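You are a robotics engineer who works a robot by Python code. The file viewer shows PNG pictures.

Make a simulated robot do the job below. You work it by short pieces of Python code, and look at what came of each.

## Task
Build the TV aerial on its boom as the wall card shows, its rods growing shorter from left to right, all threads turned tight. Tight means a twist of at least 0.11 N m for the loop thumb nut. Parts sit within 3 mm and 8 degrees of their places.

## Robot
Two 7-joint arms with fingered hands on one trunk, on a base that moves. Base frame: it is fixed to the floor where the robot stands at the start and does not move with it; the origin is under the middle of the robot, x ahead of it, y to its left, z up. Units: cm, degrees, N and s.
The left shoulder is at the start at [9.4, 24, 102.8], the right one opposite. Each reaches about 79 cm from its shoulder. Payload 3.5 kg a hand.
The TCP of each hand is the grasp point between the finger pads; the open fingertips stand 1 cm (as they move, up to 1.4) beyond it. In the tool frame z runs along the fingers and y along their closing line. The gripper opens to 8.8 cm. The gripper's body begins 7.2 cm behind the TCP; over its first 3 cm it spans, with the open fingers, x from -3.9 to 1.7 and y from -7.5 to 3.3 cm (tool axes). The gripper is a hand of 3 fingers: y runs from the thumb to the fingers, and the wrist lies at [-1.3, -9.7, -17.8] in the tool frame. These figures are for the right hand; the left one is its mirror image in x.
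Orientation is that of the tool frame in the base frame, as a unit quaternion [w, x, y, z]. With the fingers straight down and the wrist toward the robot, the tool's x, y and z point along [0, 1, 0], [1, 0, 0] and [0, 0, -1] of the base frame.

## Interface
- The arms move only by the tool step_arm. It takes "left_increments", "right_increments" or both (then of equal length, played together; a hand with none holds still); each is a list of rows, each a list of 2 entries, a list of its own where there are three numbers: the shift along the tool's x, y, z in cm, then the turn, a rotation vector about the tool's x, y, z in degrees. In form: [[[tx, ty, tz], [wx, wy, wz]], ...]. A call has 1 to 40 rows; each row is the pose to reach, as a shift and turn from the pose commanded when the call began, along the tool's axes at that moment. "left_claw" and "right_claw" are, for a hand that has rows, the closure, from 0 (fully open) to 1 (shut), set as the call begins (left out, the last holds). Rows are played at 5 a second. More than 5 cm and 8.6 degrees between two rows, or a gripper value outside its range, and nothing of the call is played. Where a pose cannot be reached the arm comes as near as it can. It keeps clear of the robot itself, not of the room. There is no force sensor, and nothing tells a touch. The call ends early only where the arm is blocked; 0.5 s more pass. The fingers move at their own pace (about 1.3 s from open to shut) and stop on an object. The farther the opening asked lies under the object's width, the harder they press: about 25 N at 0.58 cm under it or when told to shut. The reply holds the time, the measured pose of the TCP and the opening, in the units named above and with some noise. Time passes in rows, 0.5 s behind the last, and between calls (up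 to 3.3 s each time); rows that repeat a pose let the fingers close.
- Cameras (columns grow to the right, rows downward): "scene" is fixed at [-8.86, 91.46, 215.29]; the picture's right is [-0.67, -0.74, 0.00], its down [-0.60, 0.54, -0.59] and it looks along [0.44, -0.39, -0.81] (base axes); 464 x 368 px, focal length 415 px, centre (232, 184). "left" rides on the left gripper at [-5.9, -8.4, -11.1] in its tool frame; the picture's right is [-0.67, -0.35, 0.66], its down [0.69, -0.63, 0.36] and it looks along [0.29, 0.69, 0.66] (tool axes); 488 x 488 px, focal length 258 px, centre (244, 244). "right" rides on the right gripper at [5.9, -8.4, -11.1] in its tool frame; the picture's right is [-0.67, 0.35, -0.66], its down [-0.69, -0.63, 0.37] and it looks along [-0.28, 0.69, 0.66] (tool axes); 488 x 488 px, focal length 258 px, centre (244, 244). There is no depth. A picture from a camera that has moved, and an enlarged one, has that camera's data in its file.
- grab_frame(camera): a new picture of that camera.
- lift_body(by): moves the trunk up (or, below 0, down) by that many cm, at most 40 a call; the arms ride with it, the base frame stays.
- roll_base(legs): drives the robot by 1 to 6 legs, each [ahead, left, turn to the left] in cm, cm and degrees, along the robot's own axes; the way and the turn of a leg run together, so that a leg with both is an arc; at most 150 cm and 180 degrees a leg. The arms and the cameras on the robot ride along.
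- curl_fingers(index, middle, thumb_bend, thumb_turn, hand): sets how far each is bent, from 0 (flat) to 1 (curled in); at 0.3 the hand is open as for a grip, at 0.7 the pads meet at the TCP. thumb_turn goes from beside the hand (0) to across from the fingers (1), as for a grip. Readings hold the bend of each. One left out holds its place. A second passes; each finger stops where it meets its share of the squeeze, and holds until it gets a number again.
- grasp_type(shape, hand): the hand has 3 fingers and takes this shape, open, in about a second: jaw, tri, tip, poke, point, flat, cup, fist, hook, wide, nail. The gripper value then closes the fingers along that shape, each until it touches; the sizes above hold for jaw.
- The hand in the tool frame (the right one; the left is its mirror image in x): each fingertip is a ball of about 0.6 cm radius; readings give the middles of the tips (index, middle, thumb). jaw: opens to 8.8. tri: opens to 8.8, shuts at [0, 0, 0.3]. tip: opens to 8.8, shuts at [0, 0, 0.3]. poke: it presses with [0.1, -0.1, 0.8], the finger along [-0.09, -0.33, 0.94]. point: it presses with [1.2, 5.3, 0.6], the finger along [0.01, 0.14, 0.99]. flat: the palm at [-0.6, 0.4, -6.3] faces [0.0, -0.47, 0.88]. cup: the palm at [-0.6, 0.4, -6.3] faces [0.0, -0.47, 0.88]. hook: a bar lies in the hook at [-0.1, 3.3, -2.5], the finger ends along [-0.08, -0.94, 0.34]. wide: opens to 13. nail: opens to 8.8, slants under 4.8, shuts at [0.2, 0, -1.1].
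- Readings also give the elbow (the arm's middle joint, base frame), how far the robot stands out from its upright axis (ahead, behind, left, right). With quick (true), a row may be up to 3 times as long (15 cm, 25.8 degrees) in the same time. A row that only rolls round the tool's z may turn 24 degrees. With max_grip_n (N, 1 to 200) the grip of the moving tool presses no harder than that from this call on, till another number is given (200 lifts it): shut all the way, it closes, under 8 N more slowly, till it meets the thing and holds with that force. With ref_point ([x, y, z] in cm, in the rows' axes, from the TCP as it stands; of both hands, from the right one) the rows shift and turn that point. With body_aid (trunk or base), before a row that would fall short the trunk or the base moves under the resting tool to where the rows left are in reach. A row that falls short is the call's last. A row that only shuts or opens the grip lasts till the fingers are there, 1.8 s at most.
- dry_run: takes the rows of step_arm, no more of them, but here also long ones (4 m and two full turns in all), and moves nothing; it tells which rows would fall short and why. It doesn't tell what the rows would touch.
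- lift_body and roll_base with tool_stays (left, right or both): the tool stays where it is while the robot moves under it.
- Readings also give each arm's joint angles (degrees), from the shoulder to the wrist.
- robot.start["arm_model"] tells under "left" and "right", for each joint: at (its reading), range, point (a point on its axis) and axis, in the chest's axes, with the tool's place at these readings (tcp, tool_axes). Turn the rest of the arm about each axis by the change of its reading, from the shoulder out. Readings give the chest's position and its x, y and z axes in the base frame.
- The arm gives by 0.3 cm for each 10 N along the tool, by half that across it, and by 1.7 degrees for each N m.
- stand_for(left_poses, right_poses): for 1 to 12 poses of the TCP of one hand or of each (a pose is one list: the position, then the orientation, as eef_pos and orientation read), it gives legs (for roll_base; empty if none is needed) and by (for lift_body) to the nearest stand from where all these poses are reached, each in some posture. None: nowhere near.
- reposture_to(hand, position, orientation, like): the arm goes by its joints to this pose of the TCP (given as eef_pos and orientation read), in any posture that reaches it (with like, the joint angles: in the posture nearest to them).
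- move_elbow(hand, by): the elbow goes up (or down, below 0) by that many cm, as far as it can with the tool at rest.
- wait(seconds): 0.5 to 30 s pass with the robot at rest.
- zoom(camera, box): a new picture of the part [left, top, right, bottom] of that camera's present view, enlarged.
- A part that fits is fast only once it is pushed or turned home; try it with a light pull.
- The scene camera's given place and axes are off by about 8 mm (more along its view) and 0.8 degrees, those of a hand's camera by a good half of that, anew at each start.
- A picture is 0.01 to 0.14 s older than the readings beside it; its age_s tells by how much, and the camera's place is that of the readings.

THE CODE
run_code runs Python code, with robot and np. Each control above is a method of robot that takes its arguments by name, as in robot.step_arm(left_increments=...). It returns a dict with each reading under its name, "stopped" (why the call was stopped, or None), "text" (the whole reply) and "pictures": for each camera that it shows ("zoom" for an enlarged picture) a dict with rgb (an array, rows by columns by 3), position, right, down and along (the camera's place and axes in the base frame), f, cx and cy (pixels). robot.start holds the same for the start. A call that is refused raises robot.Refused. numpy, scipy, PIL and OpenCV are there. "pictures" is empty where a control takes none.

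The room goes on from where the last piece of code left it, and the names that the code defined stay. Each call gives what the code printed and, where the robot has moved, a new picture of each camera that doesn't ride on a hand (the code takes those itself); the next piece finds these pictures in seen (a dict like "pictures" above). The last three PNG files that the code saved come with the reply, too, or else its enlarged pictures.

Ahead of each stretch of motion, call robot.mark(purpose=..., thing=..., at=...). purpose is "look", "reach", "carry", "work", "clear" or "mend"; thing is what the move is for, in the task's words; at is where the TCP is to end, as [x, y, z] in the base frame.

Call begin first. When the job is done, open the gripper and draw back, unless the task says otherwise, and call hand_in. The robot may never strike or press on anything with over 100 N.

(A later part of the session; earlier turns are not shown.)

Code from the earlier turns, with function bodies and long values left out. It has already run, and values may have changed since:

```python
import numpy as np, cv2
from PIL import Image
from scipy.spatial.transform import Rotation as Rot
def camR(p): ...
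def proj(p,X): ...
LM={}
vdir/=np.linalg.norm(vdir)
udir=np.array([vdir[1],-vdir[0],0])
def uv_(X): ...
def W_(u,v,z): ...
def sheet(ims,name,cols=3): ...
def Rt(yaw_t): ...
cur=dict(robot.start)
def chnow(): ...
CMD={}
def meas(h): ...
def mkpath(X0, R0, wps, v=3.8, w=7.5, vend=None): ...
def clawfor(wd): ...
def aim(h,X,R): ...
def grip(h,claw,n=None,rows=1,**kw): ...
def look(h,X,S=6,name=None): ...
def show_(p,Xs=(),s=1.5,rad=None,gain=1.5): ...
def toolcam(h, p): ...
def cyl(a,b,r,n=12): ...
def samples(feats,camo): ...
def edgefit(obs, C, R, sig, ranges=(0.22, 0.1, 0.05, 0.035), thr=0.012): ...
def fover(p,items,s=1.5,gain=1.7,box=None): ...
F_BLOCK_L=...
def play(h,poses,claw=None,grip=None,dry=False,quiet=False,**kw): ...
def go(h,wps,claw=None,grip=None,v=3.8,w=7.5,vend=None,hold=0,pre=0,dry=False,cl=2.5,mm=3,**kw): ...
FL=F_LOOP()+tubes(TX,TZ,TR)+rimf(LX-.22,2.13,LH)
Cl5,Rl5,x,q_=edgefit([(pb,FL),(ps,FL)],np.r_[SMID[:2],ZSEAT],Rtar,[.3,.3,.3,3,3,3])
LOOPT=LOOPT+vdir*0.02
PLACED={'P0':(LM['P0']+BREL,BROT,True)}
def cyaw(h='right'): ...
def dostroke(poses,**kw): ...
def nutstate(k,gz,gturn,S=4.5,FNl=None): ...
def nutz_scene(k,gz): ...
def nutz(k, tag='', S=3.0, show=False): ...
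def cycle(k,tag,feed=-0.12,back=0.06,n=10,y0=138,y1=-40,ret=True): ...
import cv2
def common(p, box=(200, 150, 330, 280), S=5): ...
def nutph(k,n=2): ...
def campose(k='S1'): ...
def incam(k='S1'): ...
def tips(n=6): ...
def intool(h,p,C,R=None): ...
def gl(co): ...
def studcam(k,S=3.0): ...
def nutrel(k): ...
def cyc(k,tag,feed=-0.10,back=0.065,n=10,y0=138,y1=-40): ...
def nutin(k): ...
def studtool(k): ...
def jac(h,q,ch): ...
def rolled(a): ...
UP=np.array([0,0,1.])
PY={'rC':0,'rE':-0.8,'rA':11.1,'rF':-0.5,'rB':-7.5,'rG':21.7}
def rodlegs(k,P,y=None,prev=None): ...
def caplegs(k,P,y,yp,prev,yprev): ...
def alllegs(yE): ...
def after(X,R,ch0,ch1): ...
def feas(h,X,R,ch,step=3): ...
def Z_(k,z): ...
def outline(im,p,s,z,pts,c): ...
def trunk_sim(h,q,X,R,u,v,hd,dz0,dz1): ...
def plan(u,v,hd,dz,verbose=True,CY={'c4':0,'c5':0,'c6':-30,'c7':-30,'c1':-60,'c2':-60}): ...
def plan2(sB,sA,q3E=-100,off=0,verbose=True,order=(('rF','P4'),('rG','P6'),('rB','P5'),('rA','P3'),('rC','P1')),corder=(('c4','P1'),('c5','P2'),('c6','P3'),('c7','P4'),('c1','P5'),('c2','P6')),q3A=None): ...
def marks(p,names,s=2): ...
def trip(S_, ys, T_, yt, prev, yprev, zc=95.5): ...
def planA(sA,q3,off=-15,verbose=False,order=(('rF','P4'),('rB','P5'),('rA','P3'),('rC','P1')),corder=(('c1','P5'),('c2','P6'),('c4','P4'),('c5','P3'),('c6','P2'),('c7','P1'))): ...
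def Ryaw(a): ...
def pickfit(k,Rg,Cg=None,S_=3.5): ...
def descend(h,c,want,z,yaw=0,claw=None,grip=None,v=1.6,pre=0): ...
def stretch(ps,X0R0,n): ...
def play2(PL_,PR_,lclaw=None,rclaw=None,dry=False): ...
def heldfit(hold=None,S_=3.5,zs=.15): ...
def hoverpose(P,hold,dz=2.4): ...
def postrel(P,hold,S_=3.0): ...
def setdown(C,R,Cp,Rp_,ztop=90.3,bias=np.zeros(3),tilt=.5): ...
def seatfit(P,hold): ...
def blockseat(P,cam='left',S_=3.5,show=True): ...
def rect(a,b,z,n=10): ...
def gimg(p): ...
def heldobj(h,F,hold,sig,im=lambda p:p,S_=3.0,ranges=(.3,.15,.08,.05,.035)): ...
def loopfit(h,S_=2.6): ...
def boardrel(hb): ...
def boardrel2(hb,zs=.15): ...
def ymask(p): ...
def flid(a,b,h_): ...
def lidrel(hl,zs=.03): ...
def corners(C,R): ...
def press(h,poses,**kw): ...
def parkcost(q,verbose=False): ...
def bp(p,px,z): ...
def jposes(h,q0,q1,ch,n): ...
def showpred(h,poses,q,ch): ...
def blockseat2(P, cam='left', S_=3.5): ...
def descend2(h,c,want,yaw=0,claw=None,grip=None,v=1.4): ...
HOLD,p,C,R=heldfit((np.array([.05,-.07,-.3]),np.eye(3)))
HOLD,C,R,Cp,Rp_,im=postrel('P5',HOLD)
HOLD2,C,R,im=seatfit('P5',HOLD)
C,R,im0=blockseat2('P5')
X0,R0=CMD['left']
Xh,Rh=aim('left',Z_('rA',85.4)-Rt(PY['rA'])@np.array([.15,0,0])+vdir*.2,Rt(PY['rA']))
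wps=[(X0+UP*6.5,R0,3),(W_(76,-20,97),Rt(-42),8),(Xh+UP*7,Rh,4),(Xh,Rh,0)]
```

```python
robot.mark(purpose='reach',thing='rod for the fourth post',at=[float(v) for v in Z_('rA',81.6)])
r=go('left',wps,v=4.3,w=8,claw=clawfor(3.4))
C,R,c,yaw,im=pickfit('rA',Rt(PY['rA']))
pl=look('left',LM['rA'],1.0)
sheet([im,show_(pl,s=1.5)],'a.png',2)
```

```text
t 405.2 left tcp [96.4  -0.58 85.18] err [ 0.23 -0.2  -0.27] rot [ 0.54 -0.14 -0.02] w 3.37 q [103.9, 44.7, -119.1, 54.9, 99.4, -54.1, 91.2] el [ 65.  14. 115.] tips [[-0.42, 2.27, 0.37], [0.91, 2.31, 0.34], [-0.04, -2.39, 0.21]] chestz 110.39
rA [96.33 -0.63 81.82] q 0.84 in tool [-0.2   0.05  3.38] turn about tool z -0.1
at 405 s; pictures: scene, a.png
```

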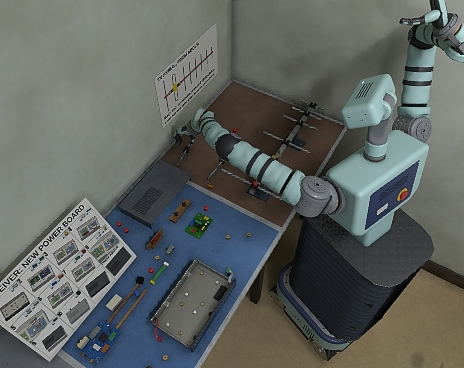

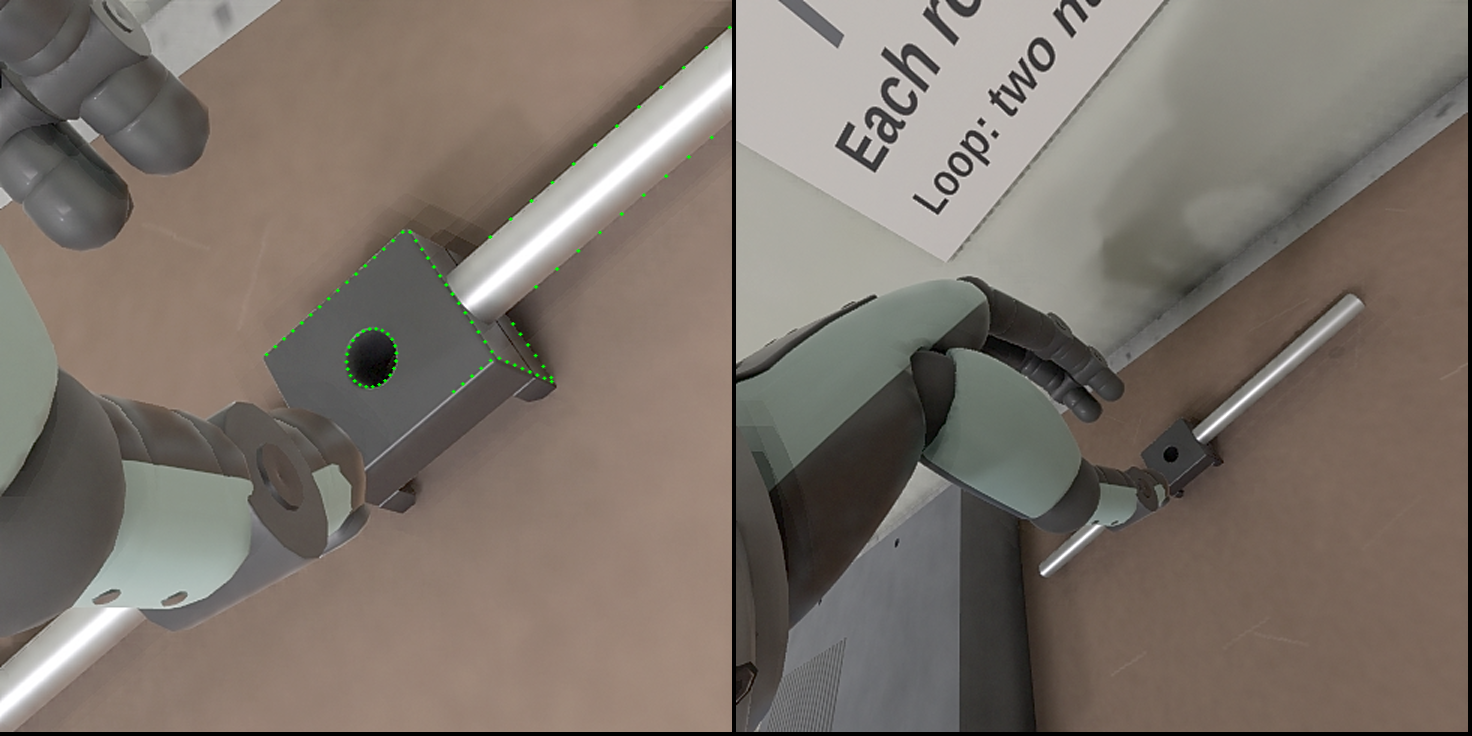

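```python
r=descend2('left',c,(0.17,-0.05,-0.24),yaw,grip=15)
C,R,c,yaw,im=pickfit('rA',Rt(PY['rA']))
Image.fromarray(im).save('a.png')
```

```text
t 406.5 left tcp [96.42 -0.76 81.61] err [ 0.08 -0.05 -0.22] rot [ 0.54 -0.14  0.12] w 3.37 q [99.4, 41.4, -118.4, 50.2, 97.5, -51.5, 90.9] el [ 65.  14. 112.] tips [[-0.42, 2.27, 0.37], [0.91, 2.31, 0.34], [-0.04, -2.39, 0.21]] chestz 110.38
rA [96.32 -0.64 81.82] q 0.89 in tool [ 0.08 -0.12 -0.27] turn about tool z -0.3
at 407 s; pictures: scene, a.png
```

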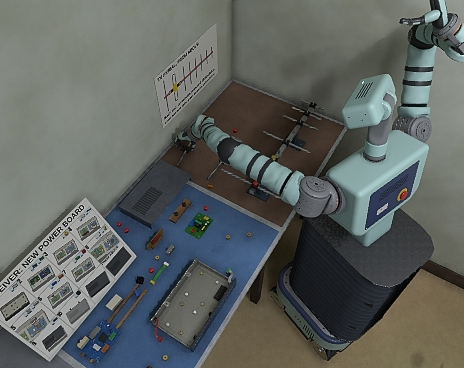

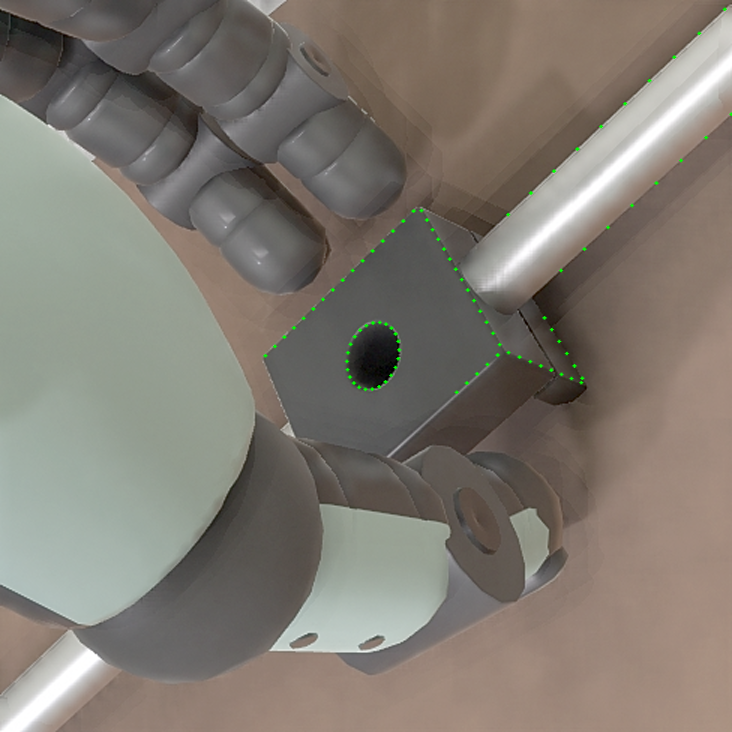

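```python
r=grip('left',1.0,15)
HOLD,p,C,R=heldfit((np.array([.08,-.1,-.27]),np.eye(3))); im0=fover(p,[(F_BLOCK_L,C,R)])
assert 1.2<cur['left_gripper_width']<2.2 and np.degrees(Rot.from_matrix(HOLD[1]).magnitude())<7
X0,R0=CMD['left']; Xh,Rh=hoverpose('P3',HOLD); Xh=Xh-udir*.2+vdir*.15-UP*.15
wps=[(X0+UP*11-udir*.5,R0,5),(W_(76,-14,97.5),Rt(-45),8),(Xh+UP*3.5,Rh,2.5),(Xh,Rh,0)]
print(go('left',wps,dry=True,v=4.0,w=8))
robot.mark(purpose='carry',thing='rod for the fourth post',at=[float(v) for v in Z_('P3',90.1)])
r=go('left',wps,v=4.0,w=8)
HOLD,C,R,Cp,Rp_,im=postrel('P3',HOLD)
sheet([im0,im],'a.png',2)
```

```text
t 408.0 left tcp [96.42 -0.74 81.62] err [ 0.07 -0.03 -0.21] rot [ 0.54 -0.14  0.12] w 1.7 q [99.4, 41.4, -118.5, 50.2, 97.5, -51.5, 91.0] el [ 65.  14. 112.] tips [[-0.43, 1.38, 0.26], [1.02, 1.53, 0.31], [0.03, -1.52, 0.26]] chestz 110.39
held [ 0.09 -0.16 -0.31] turn [ 0.2  0.2 -2.2] q 0.86
(18, 'pred q [114, 42, -97, 105, 101, -38, 29] m28 cl11.6 dq9 el[ 64.  11. 121.]', 'every row is in reach')
t 413.0 left tcp [ 58.75 -25.93  93.33] err [ 0.25 -0.23  0.11] rot [-0.07 -0.43 -0.2 ] w 1.64 q [114.8, 41.3, -97.1, 103.7, 102.9, -37.9, 28.3] el [ 63.  11. 121.] tips [[-0.34, 1.33, 0.22], [0.87, 1.47, 0.33], [0.03, -1.52, 0.26]] chestz 110.39
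held [ 0.07 -0.14 -0.3 ] turn [ 0.9  0.1 -0.5] q 0.88
P3 post [ 58.9  -25.97  91.23] q 0.62 hole bottom - tip [0.04 0.01 1.39] top z 93.62 turn (u,v,z) [ 0.38  0.32 -1.67]
at 413 s; pictures: scene, a.png
```

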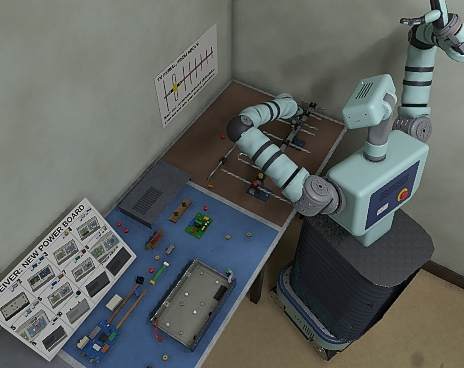

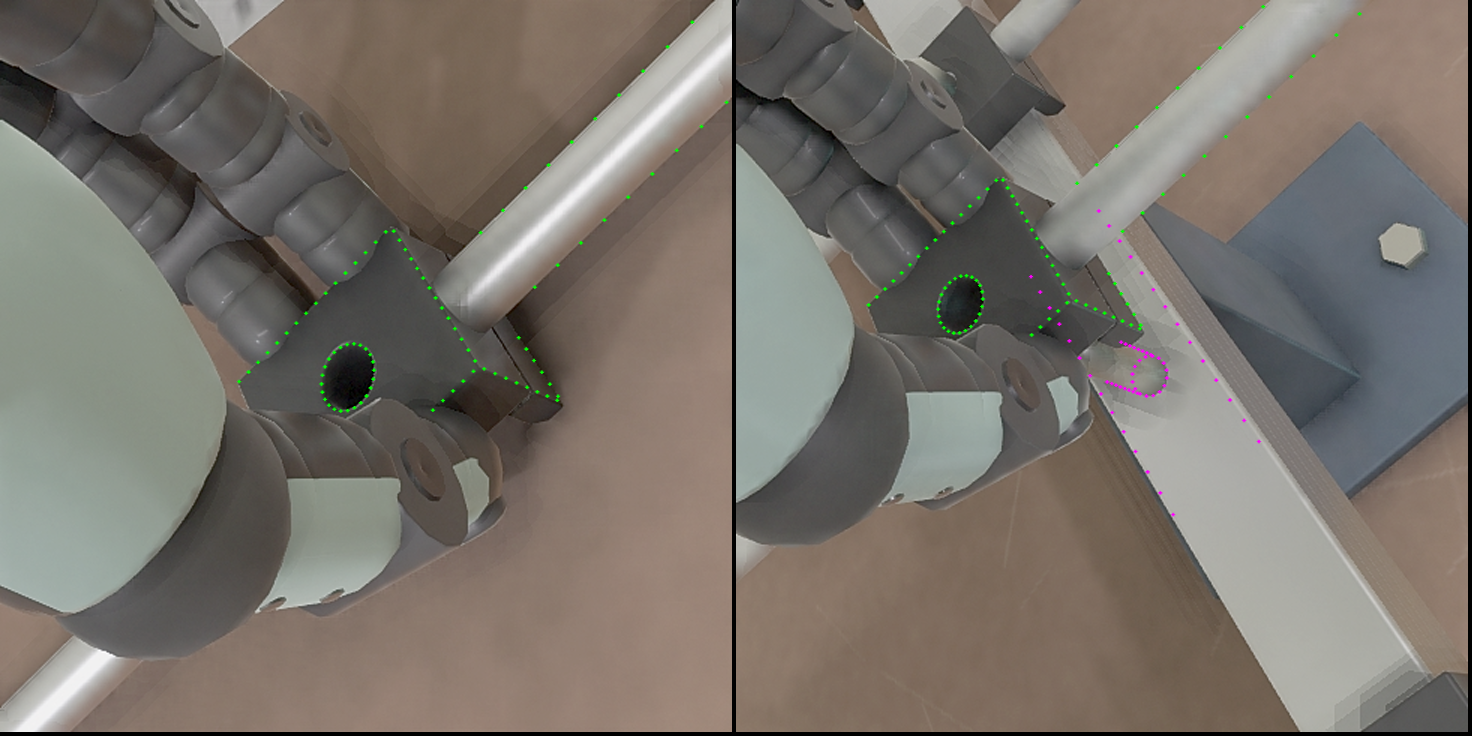

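```python
r=setdown(C,R,Cp,Rp_,ztop=90.33)
print(cur['chest axes'][2])
HOLD2,C,R,im=seatfit('P3',HOLD)
Image.fromarray(im).save('a.png')
```

```text
t 414.3 left tcp [ 58.61 -25.96  90.08] err [ 0.16 -0.24  0.15] rot [ 0.   -0.62  0.21] w 1.66 q [112.2, 39.7, -99.5, 104.1, 93.5, -34.7, 34.5] el [ 64.  10. 119.] tips [[-0.34, 1.33, 0.22], [0.87, 1.47, 0.33], [0.03, -1.52, 0.26]] chestz 110.39
[0.1949, -0.0163, 0.9807]
held [ 0.04 -0.17 -0.32] turn [ 0.1 -0.7 -0.1] q 0.85
block [ 58.78 -25.7   90.32] turn [-0.64  1.19 -0.65]
at 414 s; pictures: scene, a.png
```

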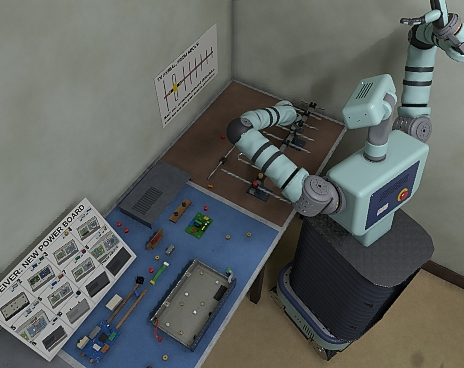

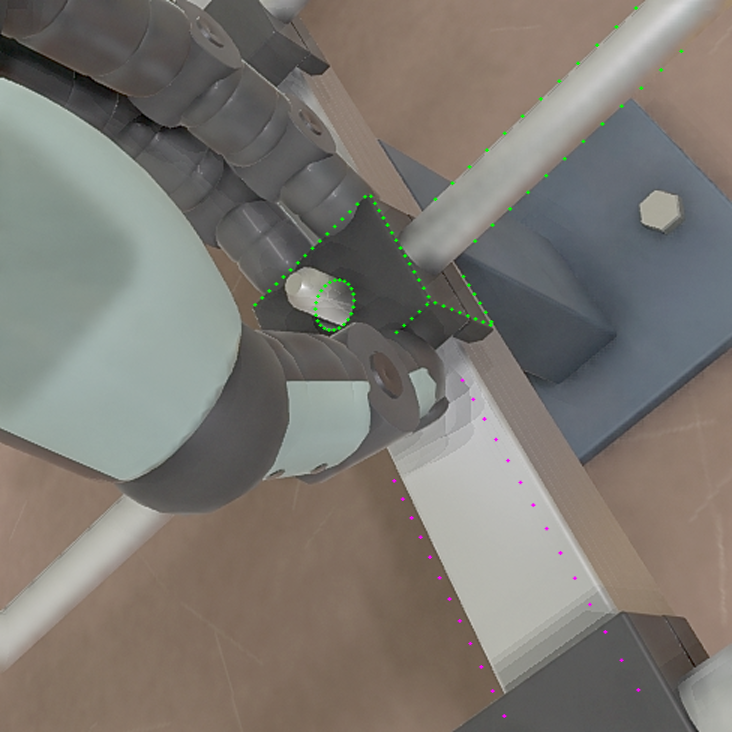

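```python
robot.mark(purpose='clear',thing='rod on the fourth post',at=[float(v) for v in Z_('P3',95)])
r=grip('left',clawfor(3.2))
C,R,im0=blockseat2('P3'); PLACED['P3']=(C,R,False)
Image.fromarray(im0).save('a.png')
Pts=samples(FL,np.array([0,0,30.]))[0]@Rl5.T+LOOPT; U=np.array([uv_(a) for a in Pts]); s=U[:,0]>66
print('loop far end',U[s].min(0),U[s].max(0), uv_(LOOPT)); print([f for f in FL if f[0]!='seg'][:8])
print(uv_(LM['rC']))
```

```text
t 415.5 left tcp [ 58.63 -25.99  90.03] err [ 0.18 -0.28  0.1 ] rot [ 0.   -0.62  0.21] w 3.04 q [112.2, 39.6, -99.5, 104.0, 93.4, -34.7, 34.6] el [ 64.  10. 119.] tips [[-0.48, 2.22, 0.36], [0.87, 2.25, 0.25], [0.06, -2.18, 0.28]] chestz 110.39
P3 block [ 58.83 -25.62  90.26] turn [ 0.2  0.1 -0.6] q 0.66 tip over block [-0.01 -0.01  1.  ] q 1.00
loop far end [66.4  -4.82 89.74] [69.55 -1.   89.8 ] [58.93 -2.86 90.22]
[('arc', array([5.19, 0.  , 0.  ]), 0.3, array([0.  , 0.45, 0.9 , 1.35, 1.8 , 2.24, 2.69, 3.14, 3.59, 4.04, 4.49, 4.94, 5.39, 5.83])), ('arc', array([-5.19,  0.  ,  0.  ]), 0.3, array([0.  , 0.45, 0.9 , 1.35, 1.8 , 2.24, 2.69, 3.14, 3.59, 4.04, 4.49, 4.94, 5.39, 5.83])), ('cyl', array([ 1.58,  3.2 , -0.45]), array([ 1.58, 11.  , -0.45]), 0.325, 10), ('cyl', array([ 1.58, -3.2 , -0.45]), array([  1.58, -11.  ,  -0.45]), 0.325, 10), ('cyl', array([-1.58,  3.2 , -0.45]), array([-1.58, 11.  , -0.45]), 0.325, 10), ('cyl', array([-1.58, -3.2 , -0.45]), array([ -1.58, -11.  ,  -0.45]), 0.325, 10)]
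[79.73 -3.56 81.82]
at 416 s; pictures: scene, a.png
```

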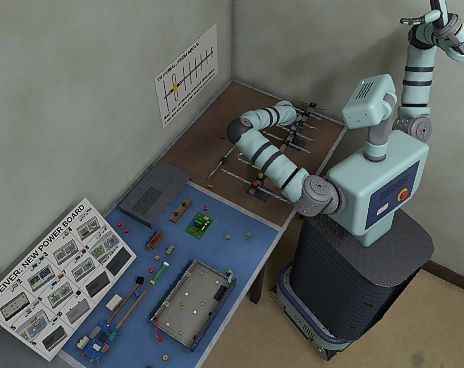

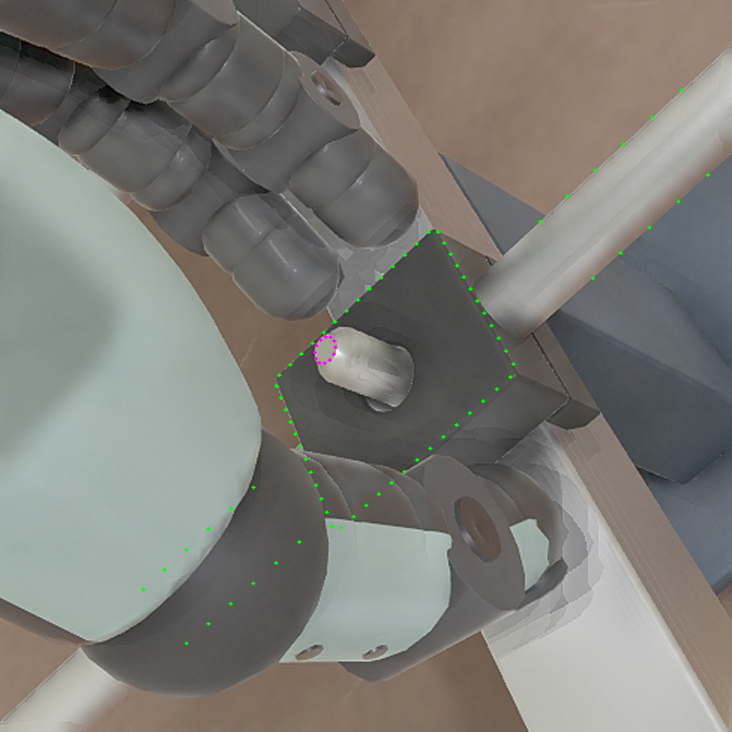

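```python
X0,R0=CMD['left']
Xh,Rh=aim('left',Z_('rC',85.4)-Rt(PY['rC'])@np.array([.15,-.1,0]),Rt(PY['rC']))
wps=[(X0+UP*6.5,R0,3),(W_(71,-14,96.5),Rt(-42),6),(Xh+UP*9.5+udir*.3,Rh,3.5),(Xh,Rh,0)]
print(go('left',wps,dry=True,v=4.3,w=8.3))
robot.mark(purpose='reach',thing='rod for the second post',at=[float(v) for v in Z_('rC',81.6)])
r=go('left',wps,v=4.3,w=8.3,claw=clawfor(3.3))
C,R,c,yaw,im=pickfit('rC',Rt(PY['rC']))
pl=look('left',LM['rC'],1.0); im2=show_(pl,s=1.5)
for a in np.linspace(0,np.pi,9):
    q=proj(pl,(W_(58.93+11.8+1.58*np.sin(a),-2.86+1.58*np.cos(a),89.77))[None])[0]*1.5; cv2.circle(im2,(int(q[0]),int(q[1])),3,(255,0,255),-1)
sheet([im,im2],'a.png',2)
```

```text
(16, 'pred q [115, 56, -123, 104, 75, -63, 128] m24 cl16.9 dq10 el[ 63.  19. 121.]', 'every row is in reach')
t 419.9 left tcp [79.92 -3.75 85.38] err [ 0.21 -0.12 -0.07] rot [ 0.4  -0.2   0.04] w 3.18 q [115.5, 56.1, -123.0, 104.5, 75.3, -62.8, 127.8] el [ 64.  19. 121.] tips [[-0.48, 2.22, 0.36], [0.87, 2.25, 0.25], [-0.01, -2.32, 0.13]] chestz 110.5
rC [79.71 -3.75 81.83] q 0.73 in tool [ 0.03 -0.01  3.63] turn about tool z -0.2
at 420 s; pictures: scene, a.png
```

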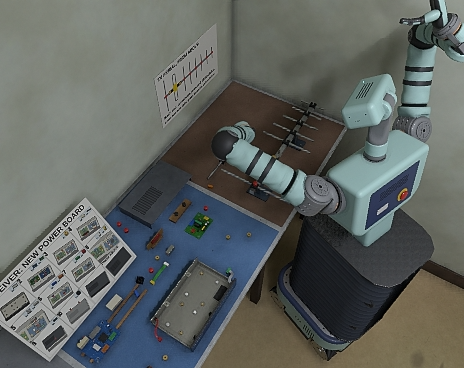

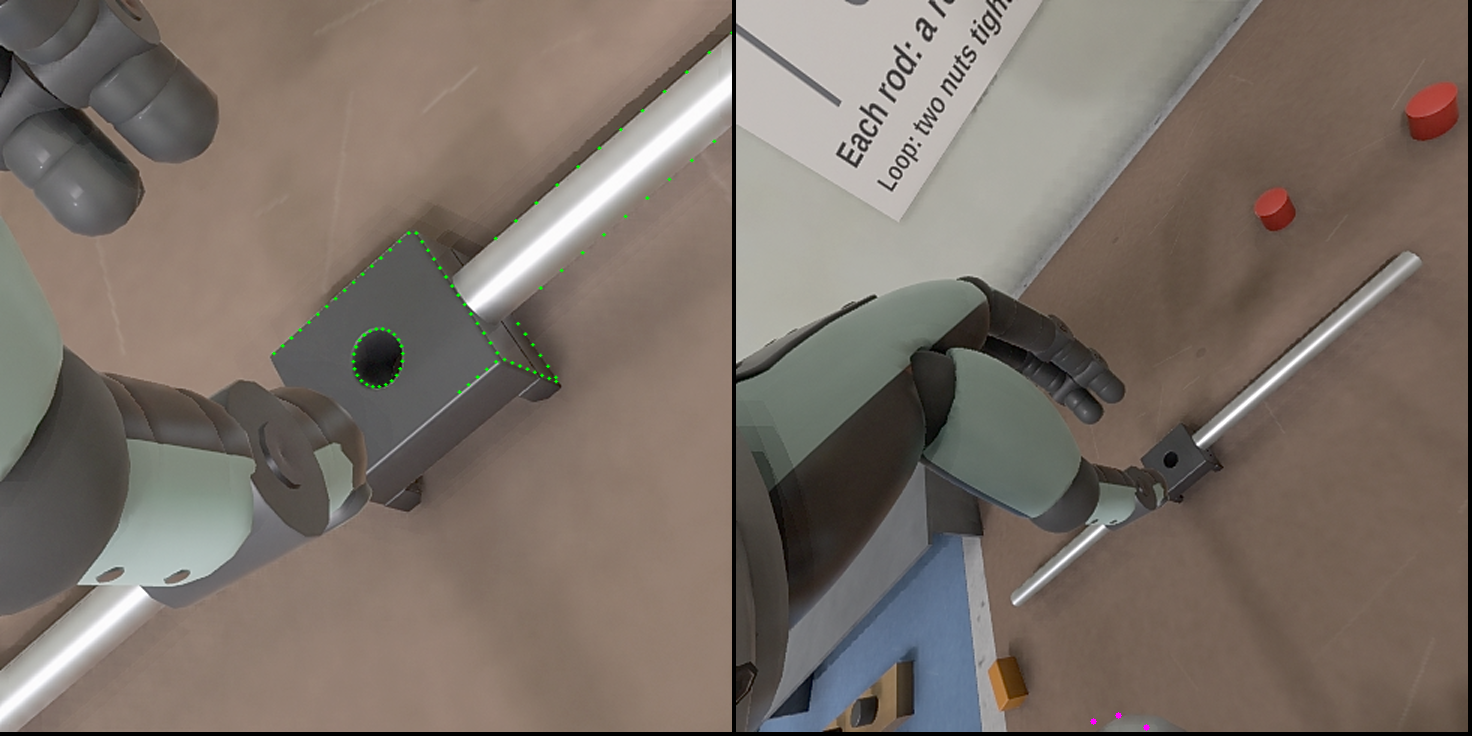

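```python
print(cur['chest axes'][2])
r=descend2('left',c,(0.17,-0.15,-0.22),yaw,grip=15)
print(cur['chest axes'][2])
C,R,c,yaw,im=pickfit('rC',Rt(PY['rC']))
Image.fromarray(im).save('a.png')
```

```text
[0.1941, -0.0155, 0.9809]
t 421.3 left tcp [79.91 -3.9  81.53] err [ 0.05 -0.15 -0.07] rot [ 0.58 -0.34 -0.17] w 3.18 q [109.9, 53.0, -122.6, 101.4, 70.5, -62.0, 131.4] el [ 64.  18. 119.] tips [[-0.48, 2.22, 0.36], [0.87, 2.25, 0.25], [-0.01, -2.32, 0.13]] chestz 110.5
[0.1941, -0.0155, 0.9809]
rC [79.77 -3.69 81.83] q 0.82 in tool [ 0.15 -0.12 -0.35] turn about tool z 0.2
at 421 s; pictures: scene, a.png
```

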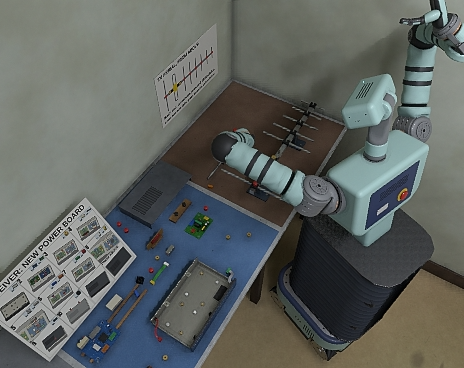

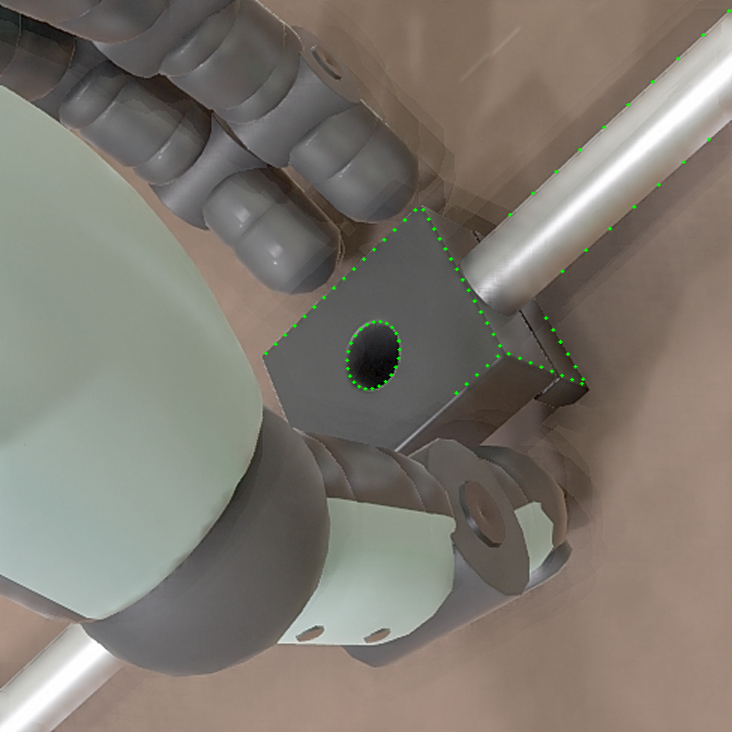

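```python
r=grip('left',1.0,15)
HOLD,p,C,R=heldfit((np.array([.15,-.12,-.33]),np.eye(3))); im0=fover(p,[(F_BLOCK_L,C,R)])
X0,R0=CMD['left']; Xh,Rh=hoverpose('P1',HOLD,dz=2.7); Xh=Xh-udir*.15+vdir*.1-UP*.1
wps=[(X0+UP*15.5+udir*.4,R0,4),(W_(69,-10,97.5),Rt(-50),5),(Xh+UP*3.5,Rh,2.0),(Xh,Rh,0)]
ps_=mkpath(X0,R0,wps,v=4.0,w=8); showpred('left',ps_,np.array(cur['left_joint angles']),chnow()); print(play('left',ps_,dry=True))
Image.fromarray(im0).save('a.png')
```

```text
t 422.4 left tcp [79.89 -3.89 81.53] err [ 0.03 -0.14 -0.07] rot [ 0.58 -0.34 -0.17] w 1.7 q [109.9, 53.1, -122.6, 101.5, 70.5, -62.0, 131.4] el [ 64.  18. 119.] tips [[-0.62, 1.17, 0.25], [0.86, 1.29, 0.33], [0.01, -1.62, 0.23]] chestz 110.5
held [ 0.14 -0.23 -0.4 ] turn [-1.2 -0.5  1.1] q 0.91
   [80. -4. 84.] z [ 0.    0.01 -1.  ] yaw 0 [112, 55, -123, 103, 73, -63, 129] m24 cl16 e0.0 dq2
   [80. -4. 88.] z [ 0.    0.01 -1.  ] yaw 0 [117, 57, -122, 104, 78, -64, 125] m25 cl18 e0.0 dq6
   [80. -4. 91.] z [ 0.    0.01 -1.  ] yaw 0 [122, 59, -122, 105, 84, -66, 121] m25 cl18 e0.0 dq6
   [80. -4. 95.] z [ 0.    0.01 -1.  ] yaw -1 [126, 62, -121, 106, 90, -67, 116] m26 cl18 e0.0 dq5
   [78. -5. 97.] z [ 0.  0. -1.] yaw -9 [128, 64, -119, 109, 90, -65, 109] m28 cl18 e0.0 dq7
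   [76. -6. 97.] z [ 0.  0. -1.] yaw -17 [128, 66, -118, 112, 88, -62, 103] m29 cl18 e0.0 dq6
   [75. -7. 97.] z [ 0.  0. -1.] yaw -24 [128, 67, -116, 115, 86, -59, 97] m29 cl18 e0.0 dq6
   [73. -8. 97.] z [ 0.  0. -1.] yaw -32 [127, 68, -115, 117, 85, -55, 90] m27 cl18 e0.0 dq7
   [71. -9. 97.] z [ 0.  0. -1.] yaw -40 [127, 69, -113, 119, 85, -52, 83] m25 cl18 e0.0 dq7
   [69. -9. 97.] z [ 0.  0. -1.] yaw -47 [126, 69, -112, 121, 86, -49, 76] m23 cl18 e0.0 dq8
   [ 68. -10.  97.] z [ 0.  0. -1.] yaw -55 [126, 69, -111, 122, 87, -45, 68] m22 cl18 e0.0 dq8
   [ 66. -11.  97.] z [ 0.    0.01 -1.  ] yaw -63 [125, 69, -110, 124, 90, -42, 60] m20 cl18 e0.0 dq8
   [ 63. -11.  97.] z [ 0.01  0.01 -1.  ] yaw -71 [125, 68, -109, 125, 93, -40, 51] m19 cl18 e0.0 dq9
   [ 61. -12.  97.] z [ 0.01  0.01 -1.  ] yaw -78 [124, 68, -107, 126, 97, -38, 42] m18 cl18 e0.0 dq9
   [ 59. -13.  97.] z [ 0.01  0.02 -1.  ] yaw -86 [123, 66, -106, 127, 101, -37, 33] m17 cl18 e0.0 dq9
   [ 59. -13.  95.] z [ 0.01  0.02 -1.  ] yaw -89 [121, 65, -106, 127, 97, -35, 32] m17 cl18 e0.0 dq4
   [ 59. -13.  93.] z [ 0.01  0.02 -1.  ] yaw -89 [119, 64, -107, 127, 92, -34, 34] m17 cl18 e0.0 dq4
every row is in reach
left fingertips at the last pose, as now bent (base frame): [[59.8, 3.6, 93.2], [61.2, 4.0, 93.2], [59.4, 6.5, 93.4]]
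at 422 s; pictures: scene, a.png
```

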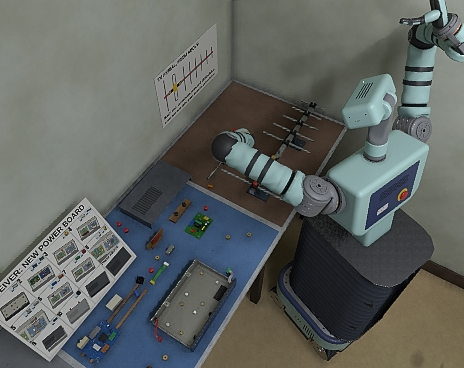

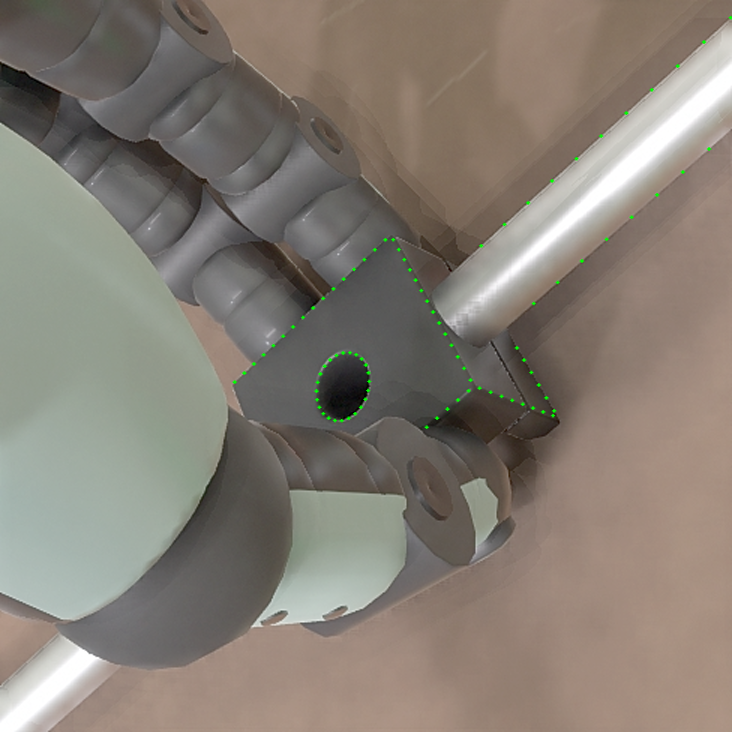

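```python
robot.mark(purpose='carry',thing='rod for the second post',at=[float(v) for v in Z_('P1',90.1)])
r=go('left',wps,v=4.0,w=8)
HOLD,C,R,Cp,Rp_,im=postrel('P1',HOLD)
pl=look('left',LM['P1']+vdir*2,1.6)
sheet([im,show_(pl,s=1.5)],'a.png',2)
```

```text
t 426.3 left tcp [ 58.78 -12.99  93.58] err [ 0.28 -0.15  0.11] rot [-0.3  -0.55  0.07] w 1.48 q [119.9, 64.0, -106.4, 127.3, 94.0, -34.0, 33.6] el [ 62.  22. 124.] tips [[-0.4, 1.21, 0.45], [1.03, 1.28, 0.3], [0.01, -1.62, 0.23]] chestz 110.18
held [ 0.11 -0.19 -0.4 ] turn [ 0.   3.3 -1.5] q 0.81
P1 post [ 58.88 -12.68  91.23] q 0.58 hole bottom - tip [ 0.08 -0.03  1.68] top z 93.9 turn (u,v,z) [ 0.84 -3.42  2.39]
at 426 s; pictures: scene, a.png
```

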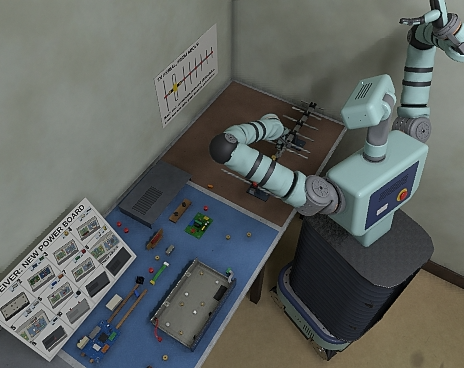

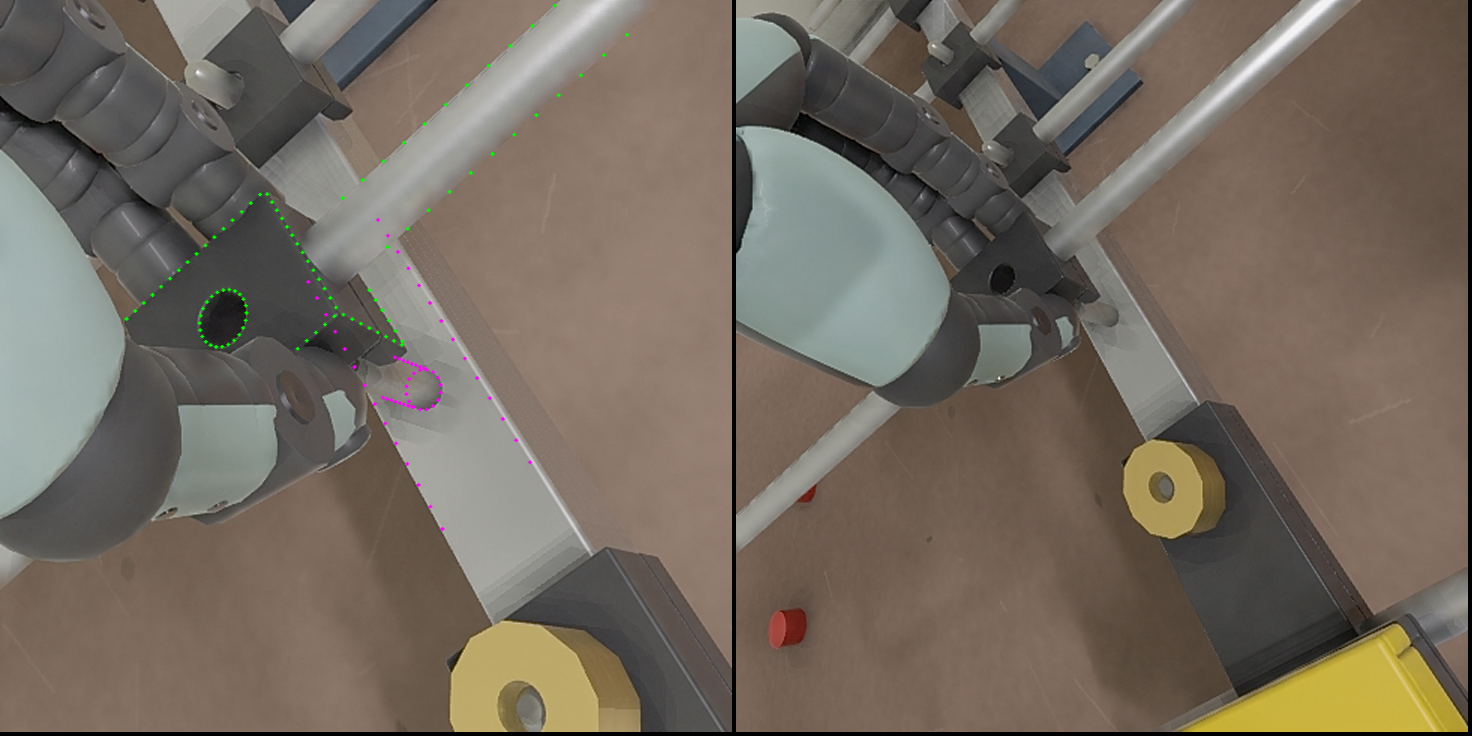

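```python
print(F_BLOCK_L)
pf=look('left',LM['P1'],1.0); pz_=look('left',LM['P1']-UP*.6,3.0)
G_=camR(pf)@camR(pz_).T
rz=[f for f in F_BLOCK_L if f[0]=='cyl'][0]; zc=rz[1][2]; rr=rz[3]
Ff=[cyl((-2,0,zc),(-12,0,zc),rr,24),cyl((5,0,zc),(12,0,zc),rr,16)]
Xm,Rm=meas('left'); t_=toolcam('left',pz_); Gz=camR(pz_)@camR(t_).T
for init in([0,3.3,-1.5],[-1.2,-.5,1.1]):
    Ri=Gz@Rot.from_rotvec(np.radians(init)).as_matrix(); Ci=pz_['position']+Gz@(HOLD[0]-t_['position'])
    C2,R2,x,q_=edgefit([(pz_,F_BLOCK_L),(pf,Ff)],Ci,Ri,[.2,.2,.1,4,4,4],ranges=(.25,.15,.08,.05,.035))
    c2,Rl2=intool('left',pz_,C2,R2); print(c2,np.degrees(Rot.from_matrix(Rl2).as_rotvec()).round(1),q_, uv_(pf['position']-pz_['position']))
sheet([fover(pf,[(Ff,C2,R2)]),fover(pz_,[(F_BLOCK_L,C2,R2)])],'a.png',2)
```

```text
[('arc', array([0., 0., 0.]), 0.365, array([0.  , 0.26, 0.52, 0.79, 1.05, 1.31, 1.57, 1.83, 2.09, 2.36, 2.62, 2.88, 3.14, 3.4 , 3.67, 3.93, 4.19, 4.45, 4.71, 4.97, 5.24, 5.5 , 5.76, 6.02])), ('seg', array([-1.34, -1.05,  0.  ]), array([-1.34,  1.05,  0.  ]), 14), ('seg', array([-1.34,  1.05,  0.  ]), array([1.34, 1.05, 0.  ]), 16), ('seg', array([-1.34, -1.05,  0.  ]), array([-0.6 , -1.05,  0.  ]), 5), ('seg', array([-1.34, -1.05,  0.  ]), array([-1.34, -1.05,  1.55]), 8), ('seg', array([-1.34, -1.05,  1.55]), array([-1.34,  0.  ,  1.55]), 6), ('cyl', array([-1.9,  0. ,  0.5]), array([-6. ,  0. ,  0.5]), 0.4, 12)]
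[ 0.12 -0.19 -0.39] [-0.3  3.4 -1.6] 0.8926553672316384 [0. 0. 0.]
[ 0.12 -0.19 -0.38] [-0.6  3.3 -1.6] 0.8813559322033898 [0. 0. 0.]
at 426 s; pictures: a.png
```

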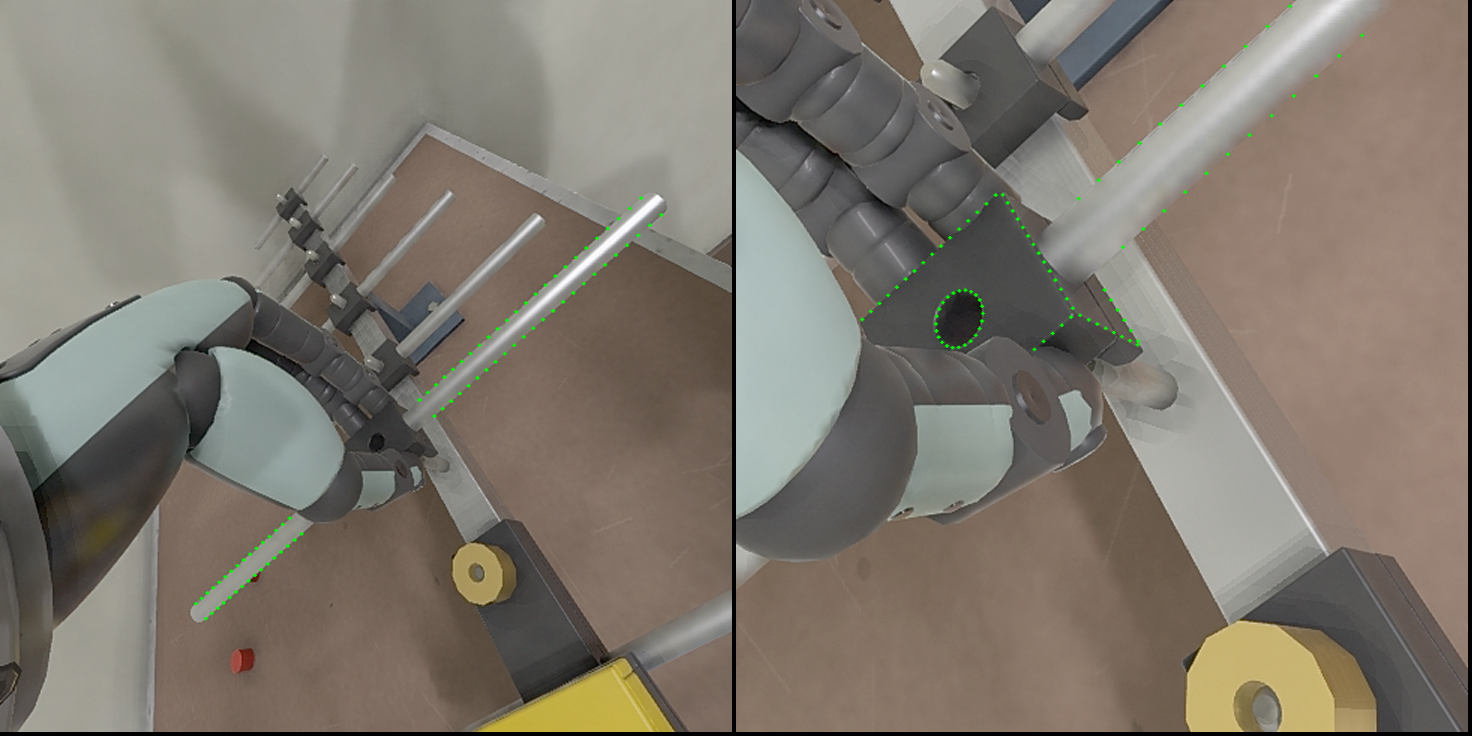

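```python
r=setdown(C,R,Cp,Rp_,ztop=90.42,tilt=.85)
print(cur['chest axes'][2])
HOLD2,C,R,im=seatfit('P1',HOLD)
Image.fromarray(im).save('a.png')
```

```text
t 427.6 left tcp [ 58.69 -12.89  90.15] err [ 0.24 -0.1   0.16] rot [-0.08 -0.62 -0.04] w 1.48 q [113.3, 62.5, -106.6, 124.9, 93.0, -29.8, 27.1] el [ 63.  22. 121.] tips [[-0.4, 1.21, 0.45], [0.89, 1.33, 0.38], [0.13, -1.7, 0.21]] chestz 110.18
[0.1969, -0.0157, 0.9803]
held [ 0.15 -0.19 -0.41] turn [-0.4  3.   0.7] q 0.80
block [ 58.89 -12.72  90.33] turn [-0.28 -0.2  -1.99]
at 428 s; pictures: scene, a.png
```

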